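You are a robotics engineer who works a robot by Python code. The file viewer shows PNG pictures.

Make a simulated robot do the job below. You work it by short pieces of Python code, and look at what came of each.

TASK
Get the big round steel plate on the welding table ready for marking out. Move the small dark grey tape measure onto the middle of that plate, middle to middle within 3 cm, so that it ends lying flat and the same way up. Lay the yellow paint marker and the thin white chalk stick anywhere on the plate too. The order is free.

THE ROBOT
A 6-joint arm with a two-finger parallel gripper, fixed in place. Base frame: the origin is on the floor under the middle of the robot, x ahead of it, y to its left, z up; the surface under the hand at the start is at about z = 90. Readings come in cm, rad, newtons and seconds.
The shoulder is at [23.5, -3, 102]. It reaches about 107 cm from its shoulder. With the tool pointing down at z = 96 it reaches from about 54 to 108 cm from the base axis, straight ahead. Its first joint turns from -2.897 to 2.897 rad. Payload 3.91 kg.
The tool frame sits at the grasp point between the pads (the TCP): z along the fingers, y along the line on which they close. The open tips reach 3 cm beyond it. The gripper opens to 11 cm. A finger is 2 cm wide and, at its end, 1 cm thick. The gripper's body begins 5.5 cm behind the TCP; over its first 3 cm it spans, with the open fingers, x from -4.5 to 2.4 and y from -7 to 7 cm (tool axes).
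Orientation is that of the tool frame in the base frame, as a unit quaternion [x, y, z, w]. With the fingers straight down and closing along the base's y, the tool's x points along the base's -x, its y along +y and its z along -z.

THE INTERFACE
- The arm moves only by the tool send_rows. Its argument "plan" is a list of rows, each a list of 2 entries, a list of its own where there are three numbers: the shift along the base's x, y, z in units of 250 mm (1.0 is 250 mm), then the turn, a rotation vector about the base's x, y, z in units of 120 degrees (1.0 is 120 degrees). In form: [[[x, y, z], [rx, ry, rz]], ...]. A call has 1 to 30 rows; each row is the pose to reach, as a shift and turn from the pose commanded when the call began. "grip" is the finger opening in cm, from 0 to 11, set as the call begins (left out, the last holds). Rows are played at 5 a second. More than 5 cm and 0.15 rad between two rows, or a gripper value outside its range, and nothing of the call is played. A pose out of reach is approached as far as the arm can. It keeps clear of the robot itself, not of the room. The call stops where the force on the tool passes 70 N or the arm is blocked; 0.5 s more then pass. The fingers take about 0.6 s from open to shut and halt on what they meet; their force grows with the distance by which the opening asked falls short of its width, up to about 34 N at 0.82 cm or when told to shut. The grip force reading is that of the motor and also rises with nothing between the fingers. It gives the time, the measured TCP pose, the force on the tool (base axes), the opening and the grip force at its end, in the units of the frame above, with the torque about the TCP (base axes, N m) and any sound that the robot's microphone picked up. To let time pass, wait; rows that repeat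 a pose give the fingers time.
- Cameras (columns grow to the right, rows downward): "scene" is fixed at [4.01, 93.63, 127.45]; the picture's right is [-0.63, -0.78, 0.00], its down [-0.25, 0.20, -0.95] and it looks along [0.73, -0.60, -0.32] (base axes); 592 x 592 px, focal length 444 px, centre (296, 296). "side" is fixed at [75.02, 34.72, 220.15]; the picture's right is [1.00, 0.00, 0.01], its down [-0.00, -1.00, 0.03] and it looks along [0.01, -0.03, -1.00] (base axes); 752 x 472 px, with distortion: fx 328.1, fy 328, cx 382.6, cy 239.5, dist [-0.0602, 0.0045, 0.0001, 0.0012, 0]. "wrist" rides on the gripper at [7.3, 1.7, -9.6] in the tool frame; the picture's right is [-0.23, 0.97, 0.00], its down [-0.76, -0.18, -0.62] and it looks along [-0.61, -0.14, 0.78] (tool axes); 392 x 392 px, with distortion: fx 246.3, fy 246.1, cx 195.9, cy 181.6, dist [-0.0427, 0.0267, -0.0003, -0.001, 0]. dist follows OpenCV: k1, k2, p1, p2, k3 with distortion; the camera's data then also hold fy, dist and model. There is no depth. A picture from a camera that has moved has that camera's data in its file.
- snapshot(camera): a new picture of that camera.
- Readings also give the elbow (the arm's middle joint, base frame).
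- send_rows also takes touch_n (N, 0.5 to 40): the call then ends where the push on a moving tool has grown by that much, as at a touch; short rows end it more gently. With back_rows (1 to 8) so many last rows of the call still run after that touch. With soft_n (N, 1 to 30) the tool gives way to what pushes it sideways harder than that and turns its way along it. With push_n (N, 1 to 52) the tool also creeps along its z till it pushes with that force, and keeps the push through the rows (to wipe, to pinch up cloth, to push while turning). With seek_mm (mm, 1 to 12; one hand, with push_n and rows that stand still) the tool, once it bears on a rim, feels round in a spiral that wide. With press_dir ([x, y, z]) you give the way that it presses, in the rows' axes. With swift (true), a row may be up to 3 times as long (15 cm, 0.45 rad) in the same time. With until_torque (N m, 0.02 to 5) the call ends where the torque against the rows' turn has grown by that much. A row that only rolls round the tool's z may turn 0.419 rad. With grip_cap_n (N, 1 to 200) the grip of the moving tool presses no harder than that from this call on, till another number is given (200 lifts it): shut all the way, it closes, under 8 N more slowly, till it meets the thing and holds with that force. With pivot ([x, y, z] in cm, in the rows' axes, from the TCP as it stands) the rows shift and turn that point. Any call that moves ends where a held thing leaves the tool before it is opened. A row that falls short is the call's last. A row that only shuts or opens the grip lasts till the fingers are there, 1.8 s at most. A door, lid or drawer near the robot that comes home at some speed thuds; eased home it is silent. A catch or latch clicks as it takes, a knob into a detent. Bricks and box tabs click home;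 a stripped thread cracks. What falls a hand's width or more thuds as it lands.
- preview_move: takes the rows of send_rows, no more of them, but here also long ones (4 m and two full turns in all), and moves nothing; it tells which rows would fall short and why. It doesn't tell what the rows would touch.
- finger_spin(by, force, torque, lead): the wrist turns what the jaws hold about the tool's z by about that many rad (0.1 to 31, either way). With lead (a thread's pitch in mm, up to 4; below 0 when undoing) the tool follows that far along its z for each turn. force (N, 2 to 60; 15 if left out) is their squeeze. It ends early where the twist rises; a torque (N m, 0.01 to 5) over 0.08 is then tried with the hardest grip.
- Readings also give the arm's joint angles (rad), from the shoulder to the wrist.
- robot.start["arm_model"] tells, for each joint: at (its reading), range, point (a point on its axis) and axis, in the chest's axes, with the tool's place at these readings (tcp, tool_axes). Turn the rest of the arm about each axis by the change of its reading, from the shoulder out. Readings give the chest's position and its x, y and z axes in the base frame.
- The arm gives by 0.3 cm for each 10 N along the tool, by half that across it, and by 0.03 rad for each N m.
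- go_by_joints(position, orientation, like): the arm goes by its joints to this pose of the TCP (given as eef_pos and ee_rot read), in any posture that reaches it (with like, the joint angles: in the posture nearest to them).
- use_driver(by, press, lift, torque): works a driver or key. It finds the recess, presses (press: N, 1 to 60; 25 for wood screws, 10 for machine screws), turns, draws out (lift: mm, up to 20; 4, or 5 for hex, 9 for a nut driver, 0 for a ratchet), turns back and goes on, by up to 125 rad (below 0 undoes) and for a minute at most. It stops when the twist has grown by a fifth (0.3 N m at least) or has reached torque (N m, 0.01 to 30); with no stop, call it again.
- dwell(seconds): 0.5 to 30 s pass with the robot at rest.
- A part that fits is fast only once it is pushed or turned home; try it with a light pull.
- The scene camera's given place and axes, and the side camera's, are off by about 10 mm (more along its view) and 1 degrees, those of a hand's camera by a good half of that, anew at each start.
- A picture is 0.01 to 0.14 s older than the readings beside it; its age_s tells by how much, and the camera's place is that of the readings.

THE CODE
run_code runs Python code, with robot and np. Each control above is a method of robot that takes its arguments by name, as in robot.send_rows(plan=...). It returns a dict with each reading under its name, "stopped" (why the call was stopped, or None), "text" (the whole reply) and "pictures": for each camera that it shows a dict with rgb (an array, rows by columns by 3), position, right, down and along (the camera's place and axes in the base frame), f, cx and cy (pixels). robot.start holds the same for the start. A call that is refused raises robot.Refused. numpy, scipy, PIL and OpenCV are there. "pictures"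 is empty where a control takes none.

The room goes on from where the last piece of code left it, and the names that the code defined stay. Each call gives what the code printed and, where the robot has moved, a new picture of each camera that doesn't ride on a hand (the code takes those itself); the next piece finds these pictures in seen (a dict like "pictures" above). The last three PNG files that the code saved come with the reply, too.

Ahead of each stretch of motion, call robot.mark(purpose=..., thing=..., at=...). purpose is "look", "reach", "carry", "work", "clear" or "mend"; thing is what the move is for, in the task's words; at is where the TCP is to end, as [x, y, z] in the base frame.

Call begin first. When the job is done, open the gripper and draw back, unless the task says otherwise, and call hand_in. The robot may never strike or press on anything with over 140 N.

Request:
begin()

```text
The code runs in /workdir/runs/start0.
time_s: 0.0
eef_pos: [49.1, 4.2, 116.76]
ee_rot: [0.0, 1.0, 0.0, 0.001]
force: [0.6, -0.4, 0.2]
moment: [-0.01, 0.03, -0.01]
finger_gap: 11.0
grip_force: 0.1
joint angles: [-0.276, -0.483, 0.0, 2.26, 0.0, 1.365, 0.276]
elbow: [7.72, -7.14, 142.03]
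chest position: [23.51, 0.07, 101.98]
chest axes: [[1.0, 0.0, -0.0001], [0.0, 1.0, 0.0], [0.0001, 0.0, 1.0]]
at 0 s; pictures: scene, side
```

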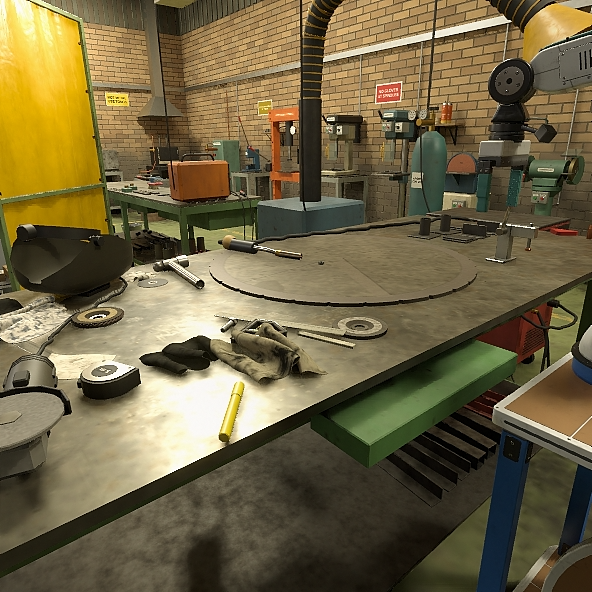

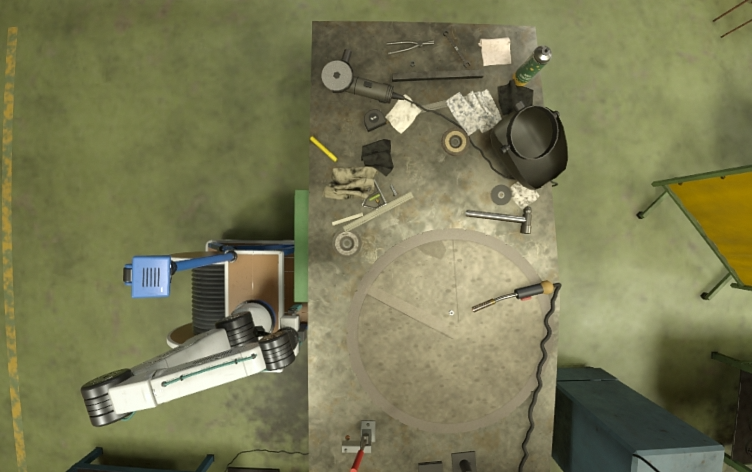

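```python
from PIL import Image
import cv2
print(robot.start.keys())
P=robot.start['pictures']
for k,v in P.items():
    print(k,{a:b for a,b in v.items() if a!='rgb'})
print(robot.start['arm_model'])
def crop(img,box,s,name):
    im=Image.fromarray(img).crop(box).resize(((box[2]-box[0])*s,(box[3]-box[1])*s),Image.BICUBIC); im.save(name)
crop(P['side']['rgb'],(300,90,440,270),6,'a.png')
crop(P['side']['rgb'],(330,210,570,450),4,'b.png')
crop(P['scene']['rgb'],(50,220,420,460),3,'c.png')
```

```text
dict_keys(['stopped', 'text', 'time_s', 'eef_pos', 'ee_rot', 'force', 'moment', 'finger_gap', 'grip_force', 'joint angles', 'elbow', 'chest position', 'chest axes', 'pictures', 'arm_model'])
scene {'position': array([  4.01,  93.63, 127.45]), 'right': array([-0.632, -0.775,  0.   ]), 'down': array([-0.2494,  0.2033, -0.9468]), 'along': array([ 0.7338, -0.5984, -0.3218]), 'f': 444.5, 'cx': 296.0, 'cy': 296.0, 'age_s': 0.022}
wrist {'position': array([ 41.83,   5.97, 126.29]), 'right': array([ 0.2275,  0.9738, -0.    ]), 'down': array([ 0.7619, -0.1779,  0.6227]), 'along': array([ 0.6064, -0.1416, -0.7825]), 'f': 246.3, 'cx': 195.9, 'cy': 181.6, 'fy': 246.1, 'dist': array([-0.0427,  0.0267, -0.0003, -0.001 ,  0.    ]), 'model': 'radial', 'age_s': 0.016}
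side {'position': array([ 75.02,  34.72, 220.15]), 'right': array([0.9999, 0.    , 0.0112]), 'down': array([-3.000e-04, -9.996e-01,  2.770e-02]), 'along': array([ 0.0112, -0.0277, -0.9996]), 'f': 328.1, 'cx': 382.6, 'cy': 239.5, 'fy': 328.0, 'dist': array([-0.0602,  0.0045,  0.0001,  0.0012,  0.    ]), 'model': 'radial', 'age_s': 0.04}
{'at': [-0.27611, -0.48346, 0.0, 2.26038, 0.0, 1.36467, 0.27611], 'range': [[-2.86234, 2.86234], [-1.46608, 2.05949], [0.0, 0.0], [0.03491, 2.56563], [-2.86234, 2.86234], [-2.00713, 2.00713], [-3.00197, 3.00197]], 'point': [[-0.01, -3.0, -14.99], [-0.01, -3.0, 0.01], [-5.78, -4.63, 11.43], [-15.71, -7.45, 40.01], [-1.94, -3.55, 41.24], [25.6, 4.26, 35.26], [25.6, 4.26, 28.26]], 'axis': [[0.0001, 0.0, -1.0], [-0.2726, 0.9621, 0.0], [0.0, 0.0, 0.0], [-0.2726, 0.9621, 0.0], [0.9418, 0.2669, -0.2046], [-0.2726, 0.9621, -0.0001], [0.0001, 0.0, -1.0]], 'slides': [False, False, False, False, False, False, False], 'tcp': [25.6, 4.26, 14.76], 'tool_axes': [[-1.0, 0.0, -0.0001], [0.0, 1.0, 0.0], [0.0001, 0.0, -1.0]]}
at 0 s; pictures: a.png, b.png, c.png
```

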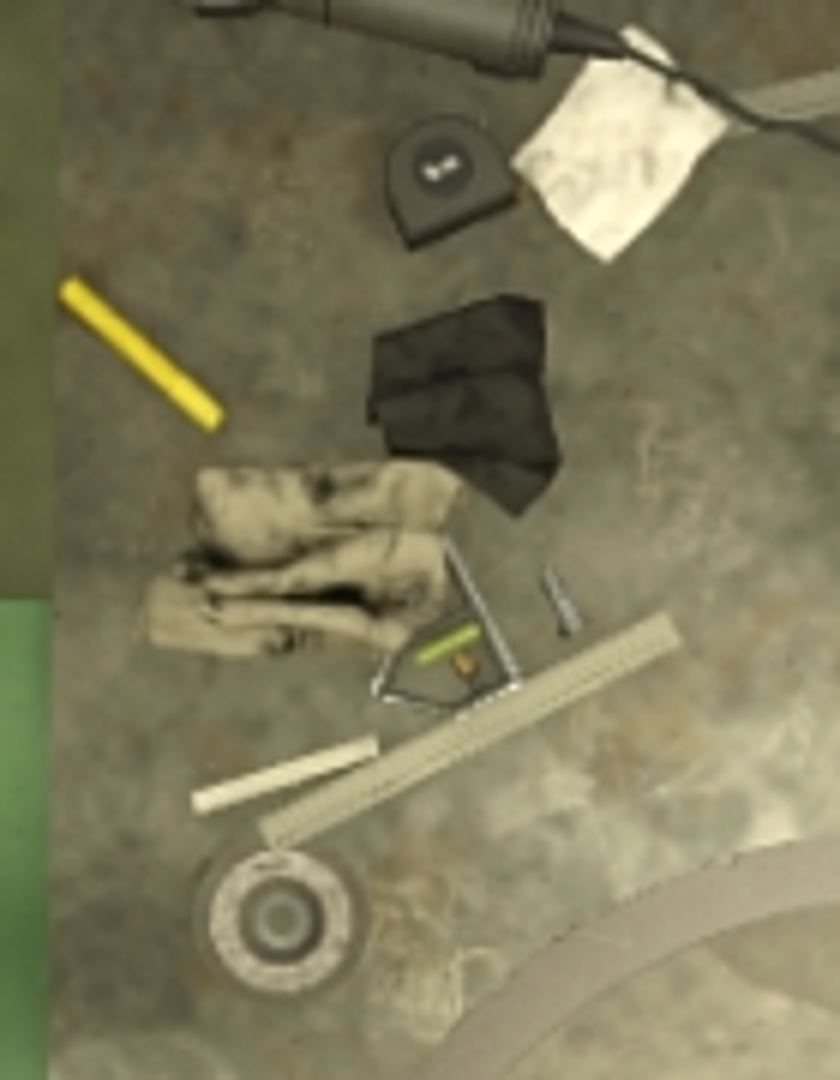

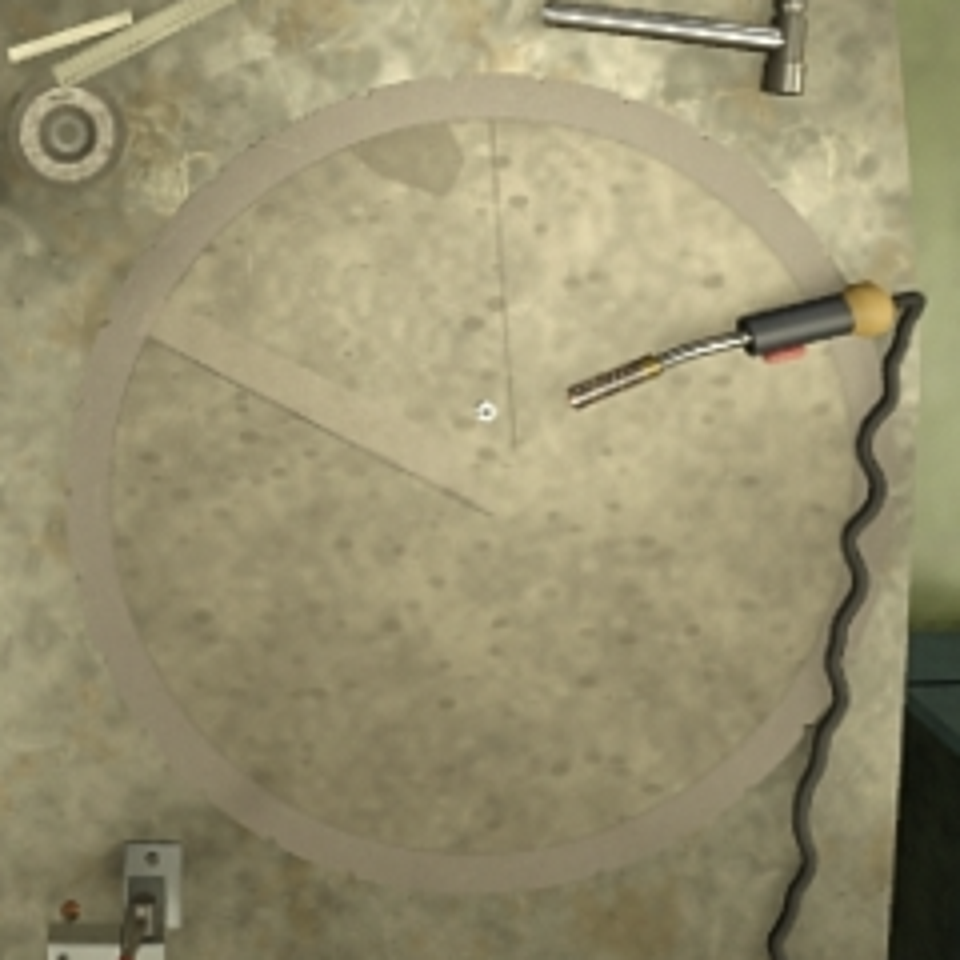

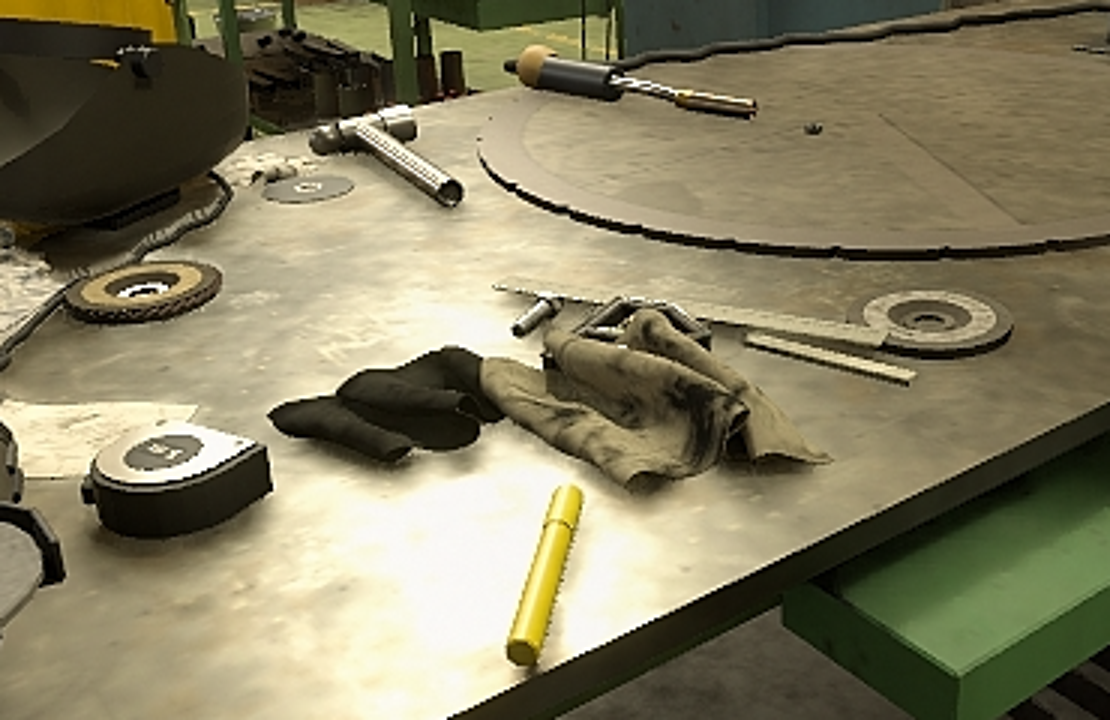

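```python
def ray(c,u,v):
    K=np.array([[c['f'],0,c['cx']],[0,c.get('fy',c['f']),c['cy']],[0,0,1]])
    d=c.get('dist',np.zeros(5))
    p=cv2.undistortPoints(np.array([[[u,v]]],float),K,np.array(d,float))[0,0]
    r=c['right']*p[0]+c['down']*p[1]+c['along']
    return r/np.linalg.norm(r)
def hit(c,u,v,z):
    r=ray(c,u,v); return c['position']+r*(z-c['position'][2])/r[2]
def proj(c,X):
    X=np.atleast_2d(np.array(X,float))-c['position']
    Y=np.stack([X@c['right'],X@c['down'],X@c['along']],1)
    K=np.array([[c['f'],0,c['cx']],[0,c.get('fy',c['f']),c['cy']],[0,0,1]])
    return cv2.projectPoints(Y,np.zeros(3),np.zeros(3),K,np.array(c.get('dist',np.zeros(5)),float))[0][:,0]
def tri(obs):
    A=np.zeros((3,3));b=np.zeros(3)
    for c,u,v in obs:
        r=ray(c,u,v);M=np.eye(3)-np.outer(r,r);A+=M;b+=M@c['position']
    X=np.linalg.solve(A,b)
    return X,[np.linalg.norm(np.cross(X-c['position'],ray(c,u,v))) for c,u,v in obs]
np.set_printoptions(precision=2,suppress=True)
S=P['side'];C=P['scene'];W0=P['wrist']
def sa(x,y): return (S,300+(x+.5)/6-.5,90+(y+.5)/6-.5)
def sb(x,y): return (S,330+(x+.5)/4-.5,210+(y+.5)/4-.5)
def sc(x,y): return (C,50+(x+.5)/3-.5,220+(y+.5)/3-.5)
pairs={'nut':(sb(485,411),sc(813,127)),'tape':(sa(440,167),sc(165,452)),'mk0':(sa(68,288),sc(522,651)),'mk1':(sa(217,420),sc(569,494)),
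'ch0':(sa(195,805),sc(912,376)),'ch1':(sa(377,746),sc(748,338)),'disc':(sa(281,920),sc(930,315)),'torch':(sb(572,399),sc(755,107)),'ham':(sb(547,14),sc(451,192)),'ruleend':(sa(674,628),sc(497,287))}
for k,(a,b) in pairs.items():
    print(k,tri([a,b]),hit(*a,90),hit(*b,90))
crop(W0['rgb'],(0,0,392,392),3,'a.png')
crop(C['rgb'],(190,210,520,320),4,'b.png')
```

```text
nut (array([103.35,   2.58,  92.92]), [np.float64(0.09743169790118782), np.float64(0.0974316979011724)]) [103.93   1.77  90.  ] [111.81  -5.03  90.  ]
tape (array([72.5 , 77.74, 93.59]), [np.float64(0.5248874365727304), np.float64(0.5248874365727367)]) [72.62 79.5  90.  ] [79.21 75.63 90.  ]
mk0 (array([48.09, 70.56, 91.63]), [np.float64(0.5870721449037823), np.float64(0.5870721449037861)]) [48.06 71.53 90.  ] [49.67 69.05 90.  ]
mk1 (array([57.87, 61.92, 91.79]), [np.float64(0.5389943024338948), np.float64(0.538994302433889)]) [57.93 62.76 90.  ] [60.18 59.91 90.  ]
ch0 (array([56.5 , 37.14, 91.72]), [np.float64(0.2693357169327294), np.float64(0.2693357169327221)]) [56.45 37.37 90.  ] [58.87 34.18 90.  ]
ch1 (array([68.31, 40.89, 91.39]), [np.float64(0.37801981011756136), np.float64(0.3780198101175486)]) [68.48 41.25 90.  ] [70.54 38.56 90.  ]
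disc (array([62.09, 29.62, 92.1 ]), [np.float64(0.31831696555399663), np.float64(0.31831696555398814)]) [62.12 29.76 90.  ] [65.36 25.52 90.  ]
torch (array([111.63,   3.75,  93.68]), [np.float64(0.08314499047283214), np.float64(0.08314499047280205)]) [112.75   2.92  90.  ] [123.29  -6.1   90.  ]
ham (array([109.24,  41.4 ,  92.04]), [np.float64(0.135349812422872), np.float64(0.1353498124228647)]) [109.86  41.62  90.  ] [115.17  38.3   90.  ]
ruleend (array([87.91, 48.82, 91.14]), [np.float64(0.13166282936332996), np.float64(0.1316628293633385)]) [88.09 49.05 90.  ] [90.43 47.31 90.  ]
at 0 s; pictures: a.png, b.png
```

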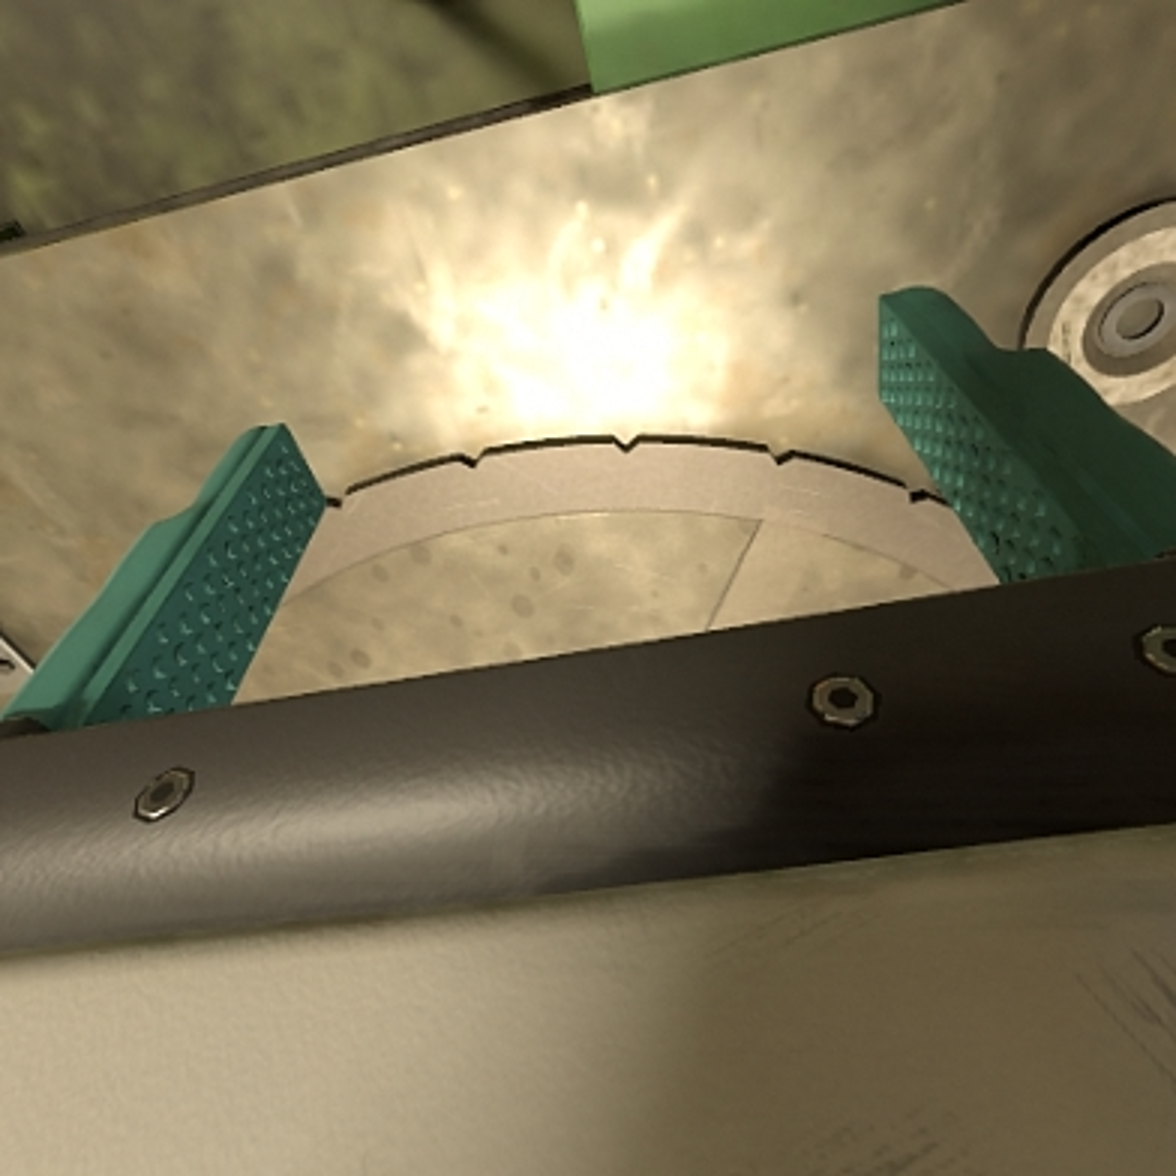

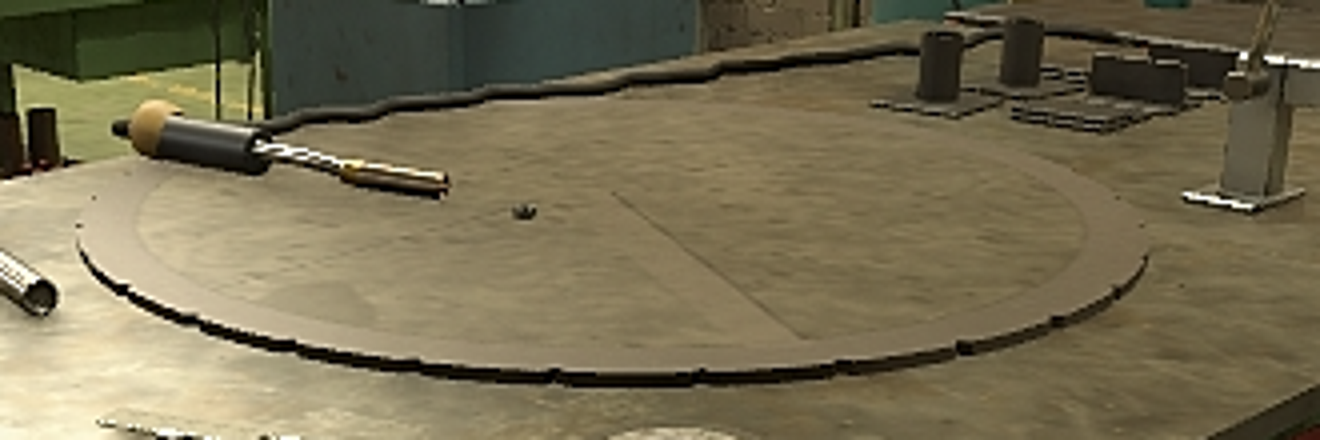

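```python
from scipy.optimize import least_squares
def ortho(c,z,x0,x1,y0,y1,s):
    xs=np.arange(x0,x1,1/s); ys=np.arange(y1,y0,-1/s)
    X,Y=np.meshgrid(xs,ys)
    pts=np.stack([X.ravel(),Y.ravel(),np.full(X.size,z)],1)
    D=pts-c['position']
    a=D@c['right']/(D@c['along']); b=D@c['down']/(D@c['along'])
    k=c.get('dist',np.zeros(5)); r2=a*a+b*b
    f=1+k[0]*r2+k[1]*r2*r2
    u=(a*f+2*k[2]*a*b+k[3]*(r2+2*a*a))*c['f']+c['cx']; v=(b*f+k[2]*(r2+2*b*b)+2*k[3]*a*b)*c.get('fy',c['f'])+c['cy']
    bad=(D@c['along']<=0)|(r2>3); u[bad]=-10
    return cv2.remap(c['rgb'],u.reshape(X.shape).astype('f4'),v.reshape(X.shape).astype('f4'),cv2.INTER_CUBIC)
def circ(p):
    p=np.array(p)[:,:2]
    r=least_squares(lambda q:np.linalg.norm(p-q[:2],axis=1)-q[2],[*p.mean(0),30]); return r.x,r.fun
outer=[(480,72),(365,92),(626,99),(708,137),(250,150),(108,322),(68,487),(106,660),(270,838),(480,892),(700,830),(790,750),(820,235)]
inner=[(493,118),(150,335),(111,490),(480,852),(852,440),(360,140),(250,775),(700,778),(750,222)]
for L in (outer,inner): print(circ([hit(*sb(*p),92) for p in L]))
print(hit(*sb(494,515),92),hit(*sb(514,448),92),hit(*sb(150,335),92))
def wa(x,y): return (W0,(x+.5)/3-.5,(y+.5)/3-.5)
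def sd(x,y): return (C,190+(x+.5)/4-.5,210+(y+.5)/4-.5)
print(tri([wa(762,519),sb(150,335)]),tri([wa(762,519),sd(806,338)]),tri([sb(150,335),sd(806,338)]))
print(tri([wa(1138,315),sa(281,920)]),tri([wa(1138,315),sc(930,318)]))
for n,c in zip('abc',(S,C,W0)): Image.fromarray(ortho(c,92,40,150,-55,55,9)).save(n+'.png')
```

```text
(array([103.99,  -6.04,  41.67]), array([ 0.21,  0.15, -0.28, -0.19,  0.02, -0.15,  0.11, -0.02, -0.07,
       -0.08,  0.24, -0.12,  0.17]))
(array([103.9 ,  -5.97,  37.32]), array([-0.05, -0.2 ,  0.11,  0.03, -0.09,  0.11, -0.01, -0.01,  0.09]))
[104.51  -8.23  92.  ] [106.43  -1.47  92.  ] [70.37  9.98 92.  ]
(array([70.21,  9.92, 90.31]), [np.float64(0.2762720031692167), np.float64(0.2762720031692047)]) (array([68.96, 10.11, 92.51]), [np.float64(0.5103507706453768), np.float64(0.5103507706454204)]) (array([70.12,  9.84, 92.5 ]), [np.float64(0.3542193323991212), np.float64(0.35421933239910064)])
(array([61.9 , 29.95, 89.97]), [np.float64(0.2849602208328324), np.float64(0.28496022083283984)]) (array([61.32, 29.39, 91.68]), [np.float64(0.528661833407393), np.float64(0.528661833407385)])
at 0 s; pictures: a.png, b.png, c.png
```

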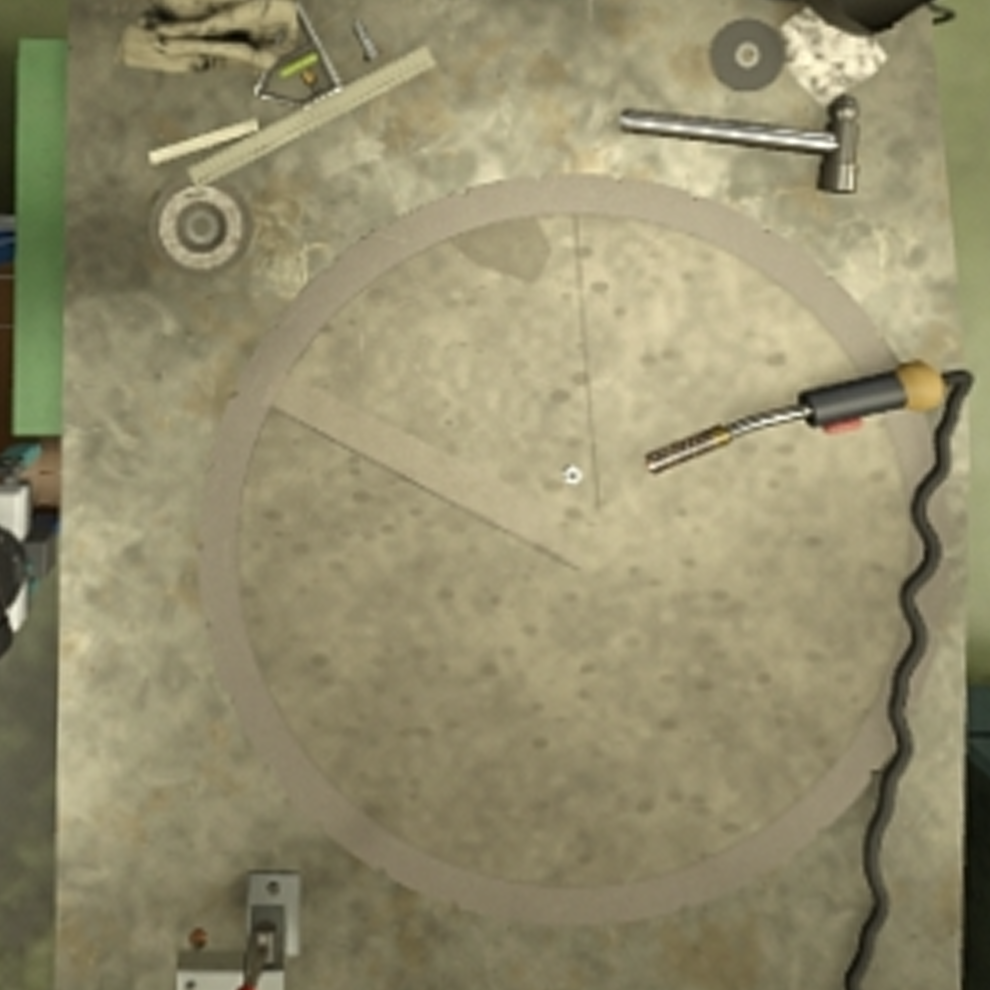

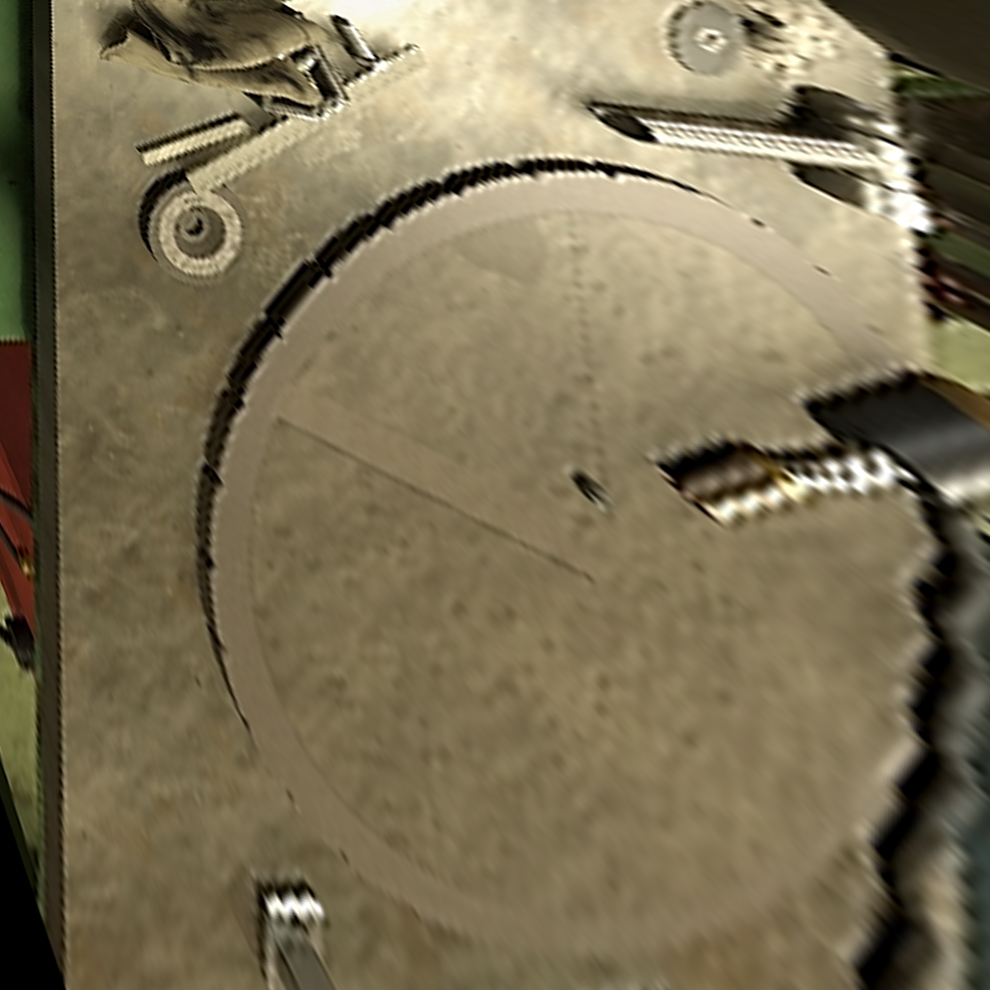

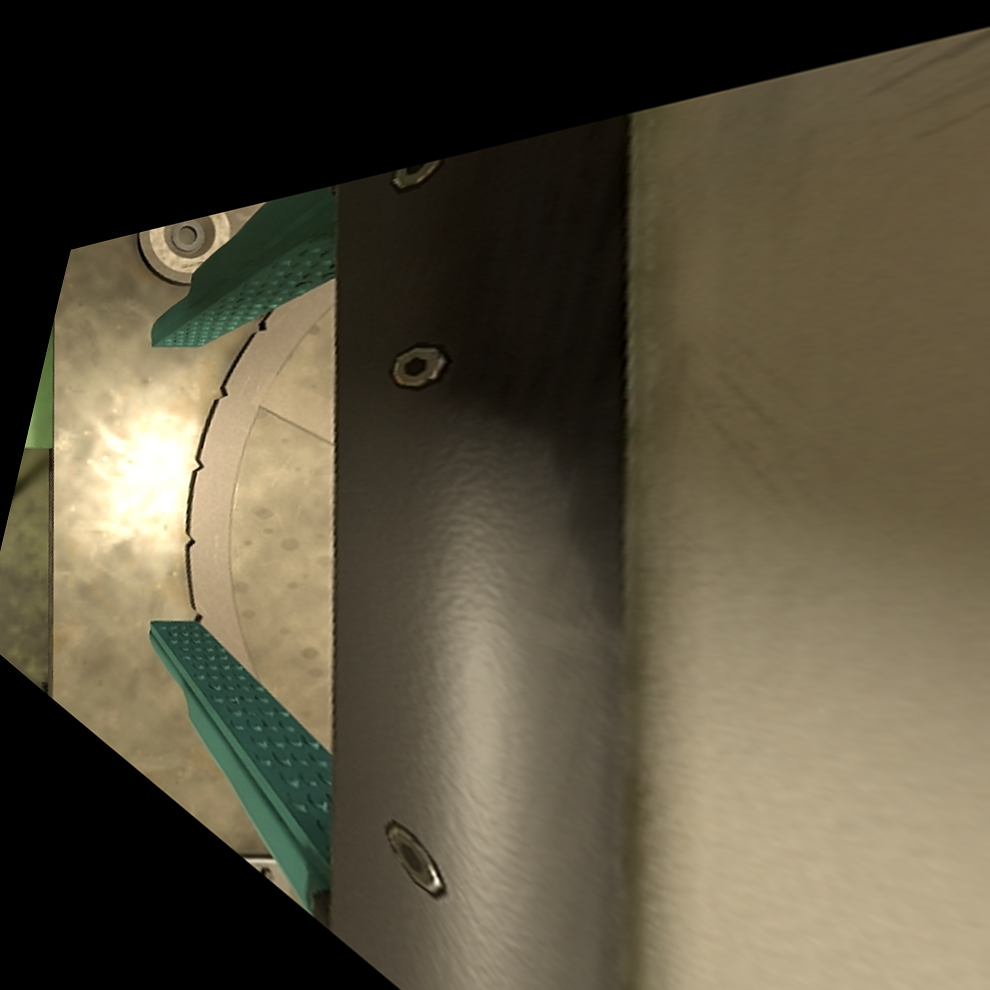

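```python
from scipy.spatial.transform import Rotation as Rot, Slerp
from scipy.interpolate import CubicSpline, PchipInterpolator
R0=Rot.from_quat([0,1,0,0])
def ori(yaw,tilt=0,roll=0):
    # yaw: azimuth that the hand leans toward; tilt: lean; roll: about the tool's z
    return Rot.from_euler('z',yaw,degrees=True)*Rot.from_euler('y',-tilt,degrees=True)*R0*Rot.from_euler('z',roll,degrees=True)
cmd={'p':np.array(robot.start['eef_pos'],float),'R':Rot.from_quat(robot.start['ee_rot'])}
def rows(poses):
    return [[((np.array(p)-cmd['p'])/25).tolist(),((R*cmd['R'].inv()).as_rotvec()/np.radians(120)).tolist()] for p,R in poses]
def bez(ctrl,t):
    c=[np.array(x,float) for x in ctrl]
    while len(c)>1: c=[(1-t)*a+t*b for a,b in zip(c[:-1],c[1:])]
    return c[0]
def path(ctrl,R1,vmax=4.2,wmax=0.13,r0=0,r1=1,p0=None,Ra=None,nmin=2):
    p0=cmd['p'] if p0 is None else p0; Ra=cmd['R'] if Ra is None else Ra
    ts=np.linspace(0,1,400); pts=np.array([bez([p0]+list(ctrl),t) for t in ts])
    L=np.r_[0,np.cumsum(np.linalg.norm(np.diff(pts,axis=0),axis=1))]+ts*1e-9
    rv=(R1*Ra.inv()).as_rotvec()
    for n in range(nmin,61):
        tt=np.linspace(0,1,601); a=min(.5,4/n)
        v=np.sin(np.clip(np.minimum(tt,1-tt)/a,0,1)*np.pi/2); s=np.cumsum(v); s=(s-s[0])/(s[-1]-s[0])
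        s=np.interp(np.arange(n+1)/n,tt,s)
        pp=np.stack([np.interp(s*L[-1],L,pts[:,i]) for i in range(3)],1)
        w=np.clip((s-r0)/(r1-r0),0,1)
        if r0>0 or r1<1: w=.5*w+.5*w*w*(3-2*w)
        if np.linalg.norm(np.diff(pp,axis=0),axis=1).max()<=vmax and np.diff(w).max()*np.linalg.norm(rv)<=wmax: break
    return [(pp[i],Rot.from_rotvec(rv*w[i])*Ra) for i in range(1,n+1)]
log=[]
def go(poses,**kw):
    r=robot.send_rows(plan=rows(poses),**kw); log.append(r)
    if r['stopped'] is None: cmd['p'],cmd['R']=np.array(poses[-1][0],float),poses[-1][1]
    else: cmd['p'],cmd['R']=np.array(r['eef_pos'],float),Rot.from_quat(r['ee_rot'])
    print(len(poses),'rows;',r['text']); return r
def snap(c='wrist'):
    return robot.snapshot(camera=c)['pictures'][c]
for yaw,tilt in [(58,25),(58,30),(40,30),(40,35),(26,35),(26,40),(26,45)]:
    r=robot.preview_move(plan=rows([([65,60,105],ori(yaw,tilt)),([72,77.8,93.5],ori(yaw,tilt))]))
    print(yaw,tilt,r['text'])
Image.fromarray(ortho(S,93,58,88,63,93,30)).save('a.png')
Image.fromarray(ortho(C,93.6,58,88,63,93,30)).save('b.png')
crop(C['rgb'],(440,40,592,240),5,'c.png')
```

```text
58 25 every row is in reach
58 30 every row is in reach
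40 30 every row is in reach
40 35 every row is in reach
26 35 every row is in reach
26 40 every row is in reach
26 45 every row is in reach
at 0 s; pictures: scene, side, a.png, b.png, c.png
```

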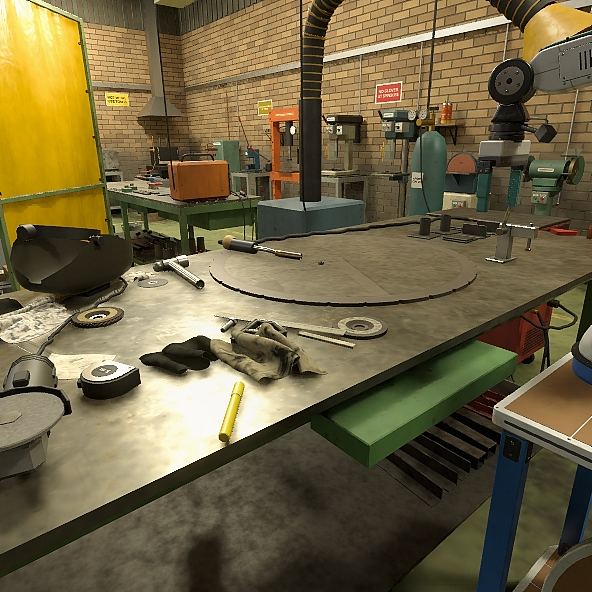

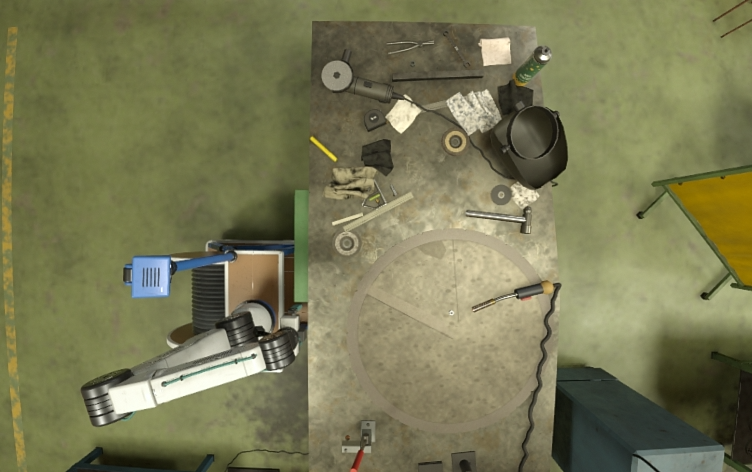

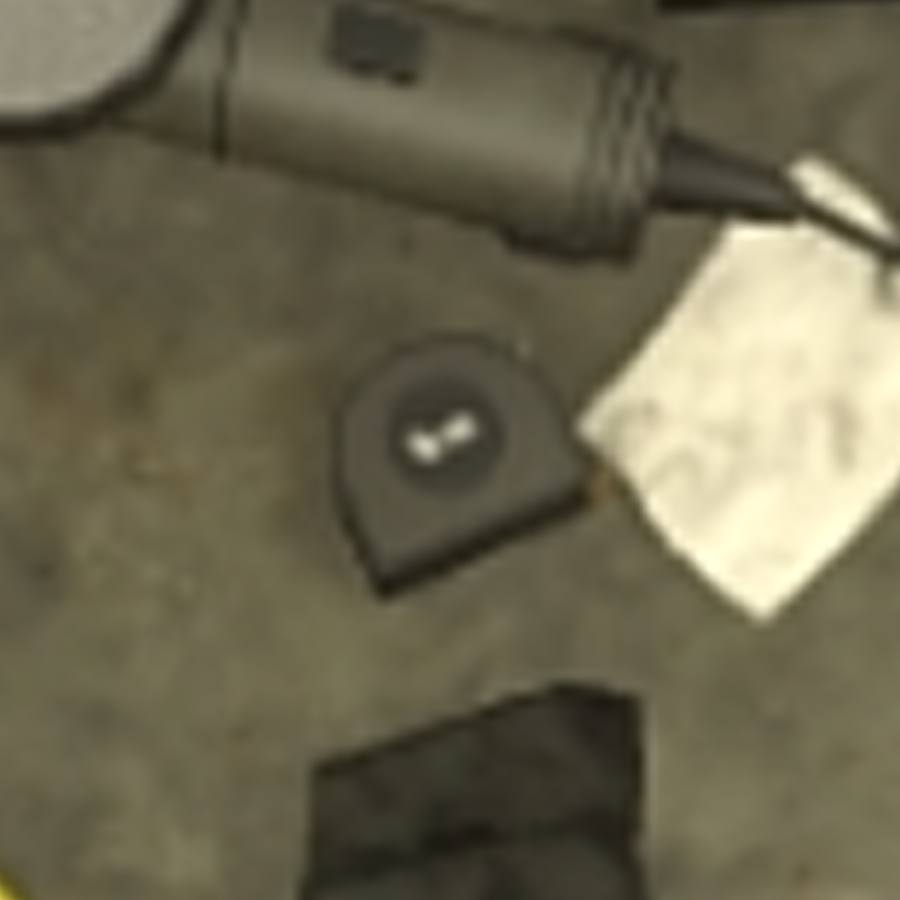

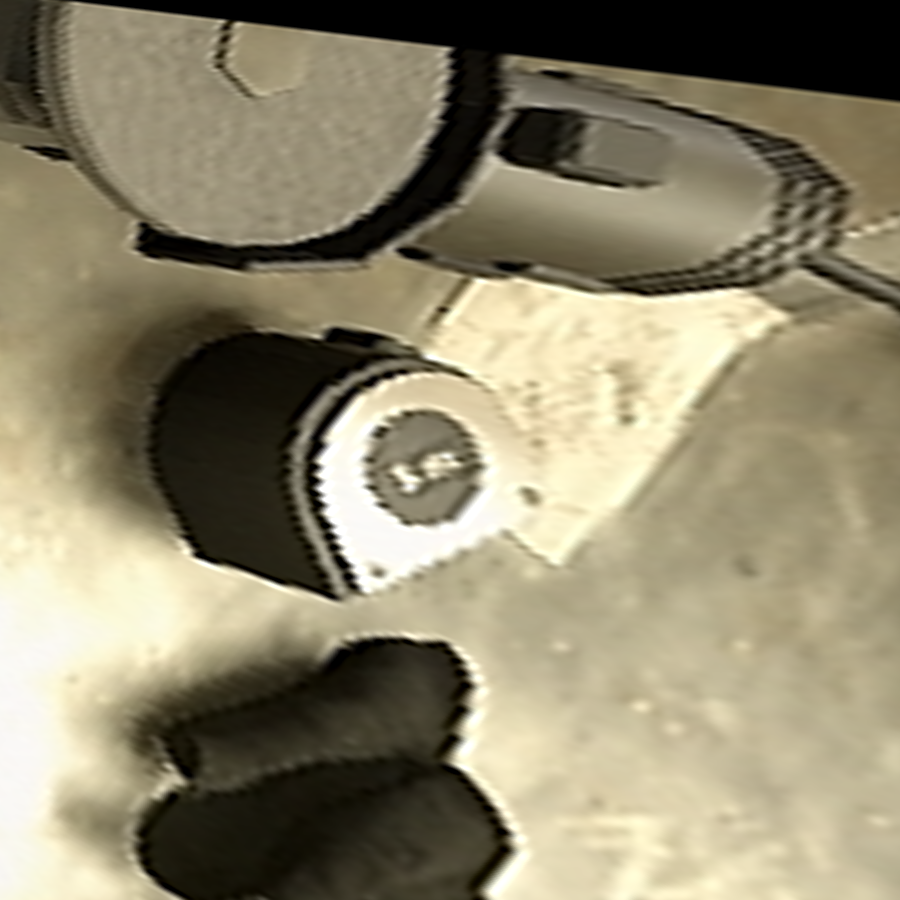

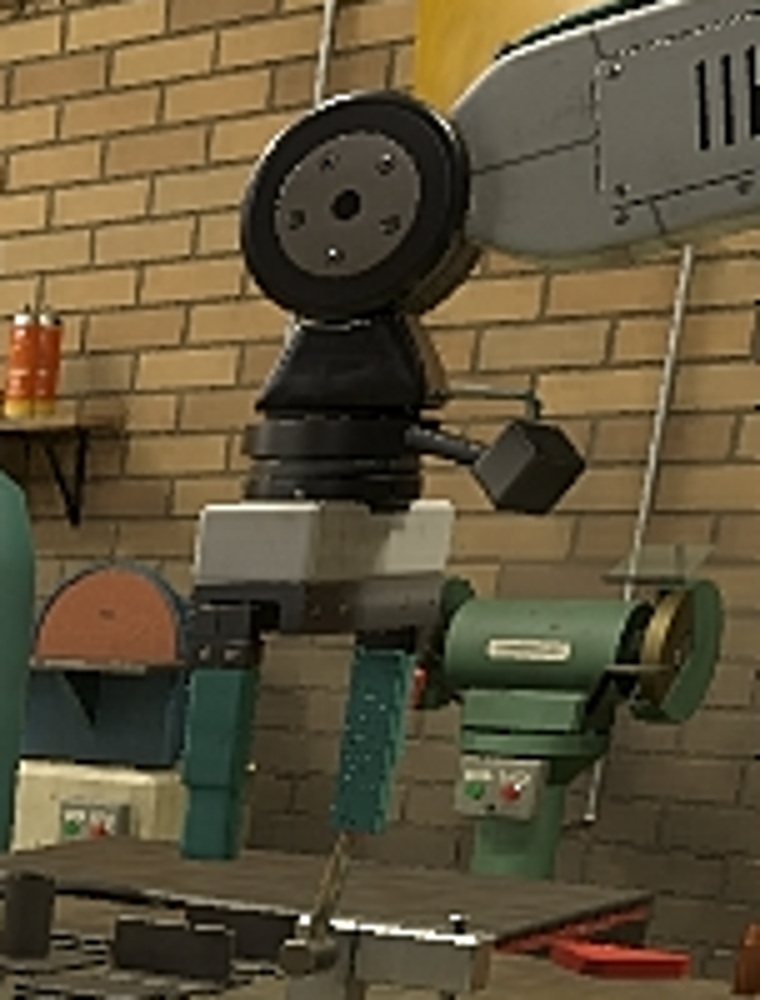

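```python
robot.mark(purpose='reach',thing='thin white chalk stick',at=[59.8,38.3,93.2])
r=go(path([[57,33,114],[59.6,38.3,101]],ori(17.6)),grip=3.0)
W1=snap(); C1=snap('scene')
crop(W1['rgb'],(0,0,392,392),3,'a.png')
Image.fromarray(ortho(W1,90.5,50,75,26,51,40)).save('b.png')
crop(C1['rgb'],(270,220,420,370),6,'c.png')
```

```text
13 rows; time_s: 3.0
eef_pos: [59.69, 38.4, 101.0]
ee_rot: [-0.153, 0.988, 0.0, 0.0]
force: [0.1, -0.5, -0.6]
moment: [0.0, 0.04, -0.01]
finger_gap: 2.99
grip_force: 0.0
joint angles: [-0.852, 0.304, 0.0, 1.854, 0.002, 0.986, 0.545]
elbow: [34.55, 9.69, 141.74]
joints allow a turn about the tool's z of: [2.443, -3.491]
chest position: [23.51, 0.08, 101.98]
chest axes: [[1.0, 0.0, -0.0001], [0.0, 1.0, -0.0001], [0.0001, 0.0001, 1.0]]
at 3 s; pictures: scene, side, a.png, b.png, c.png
```

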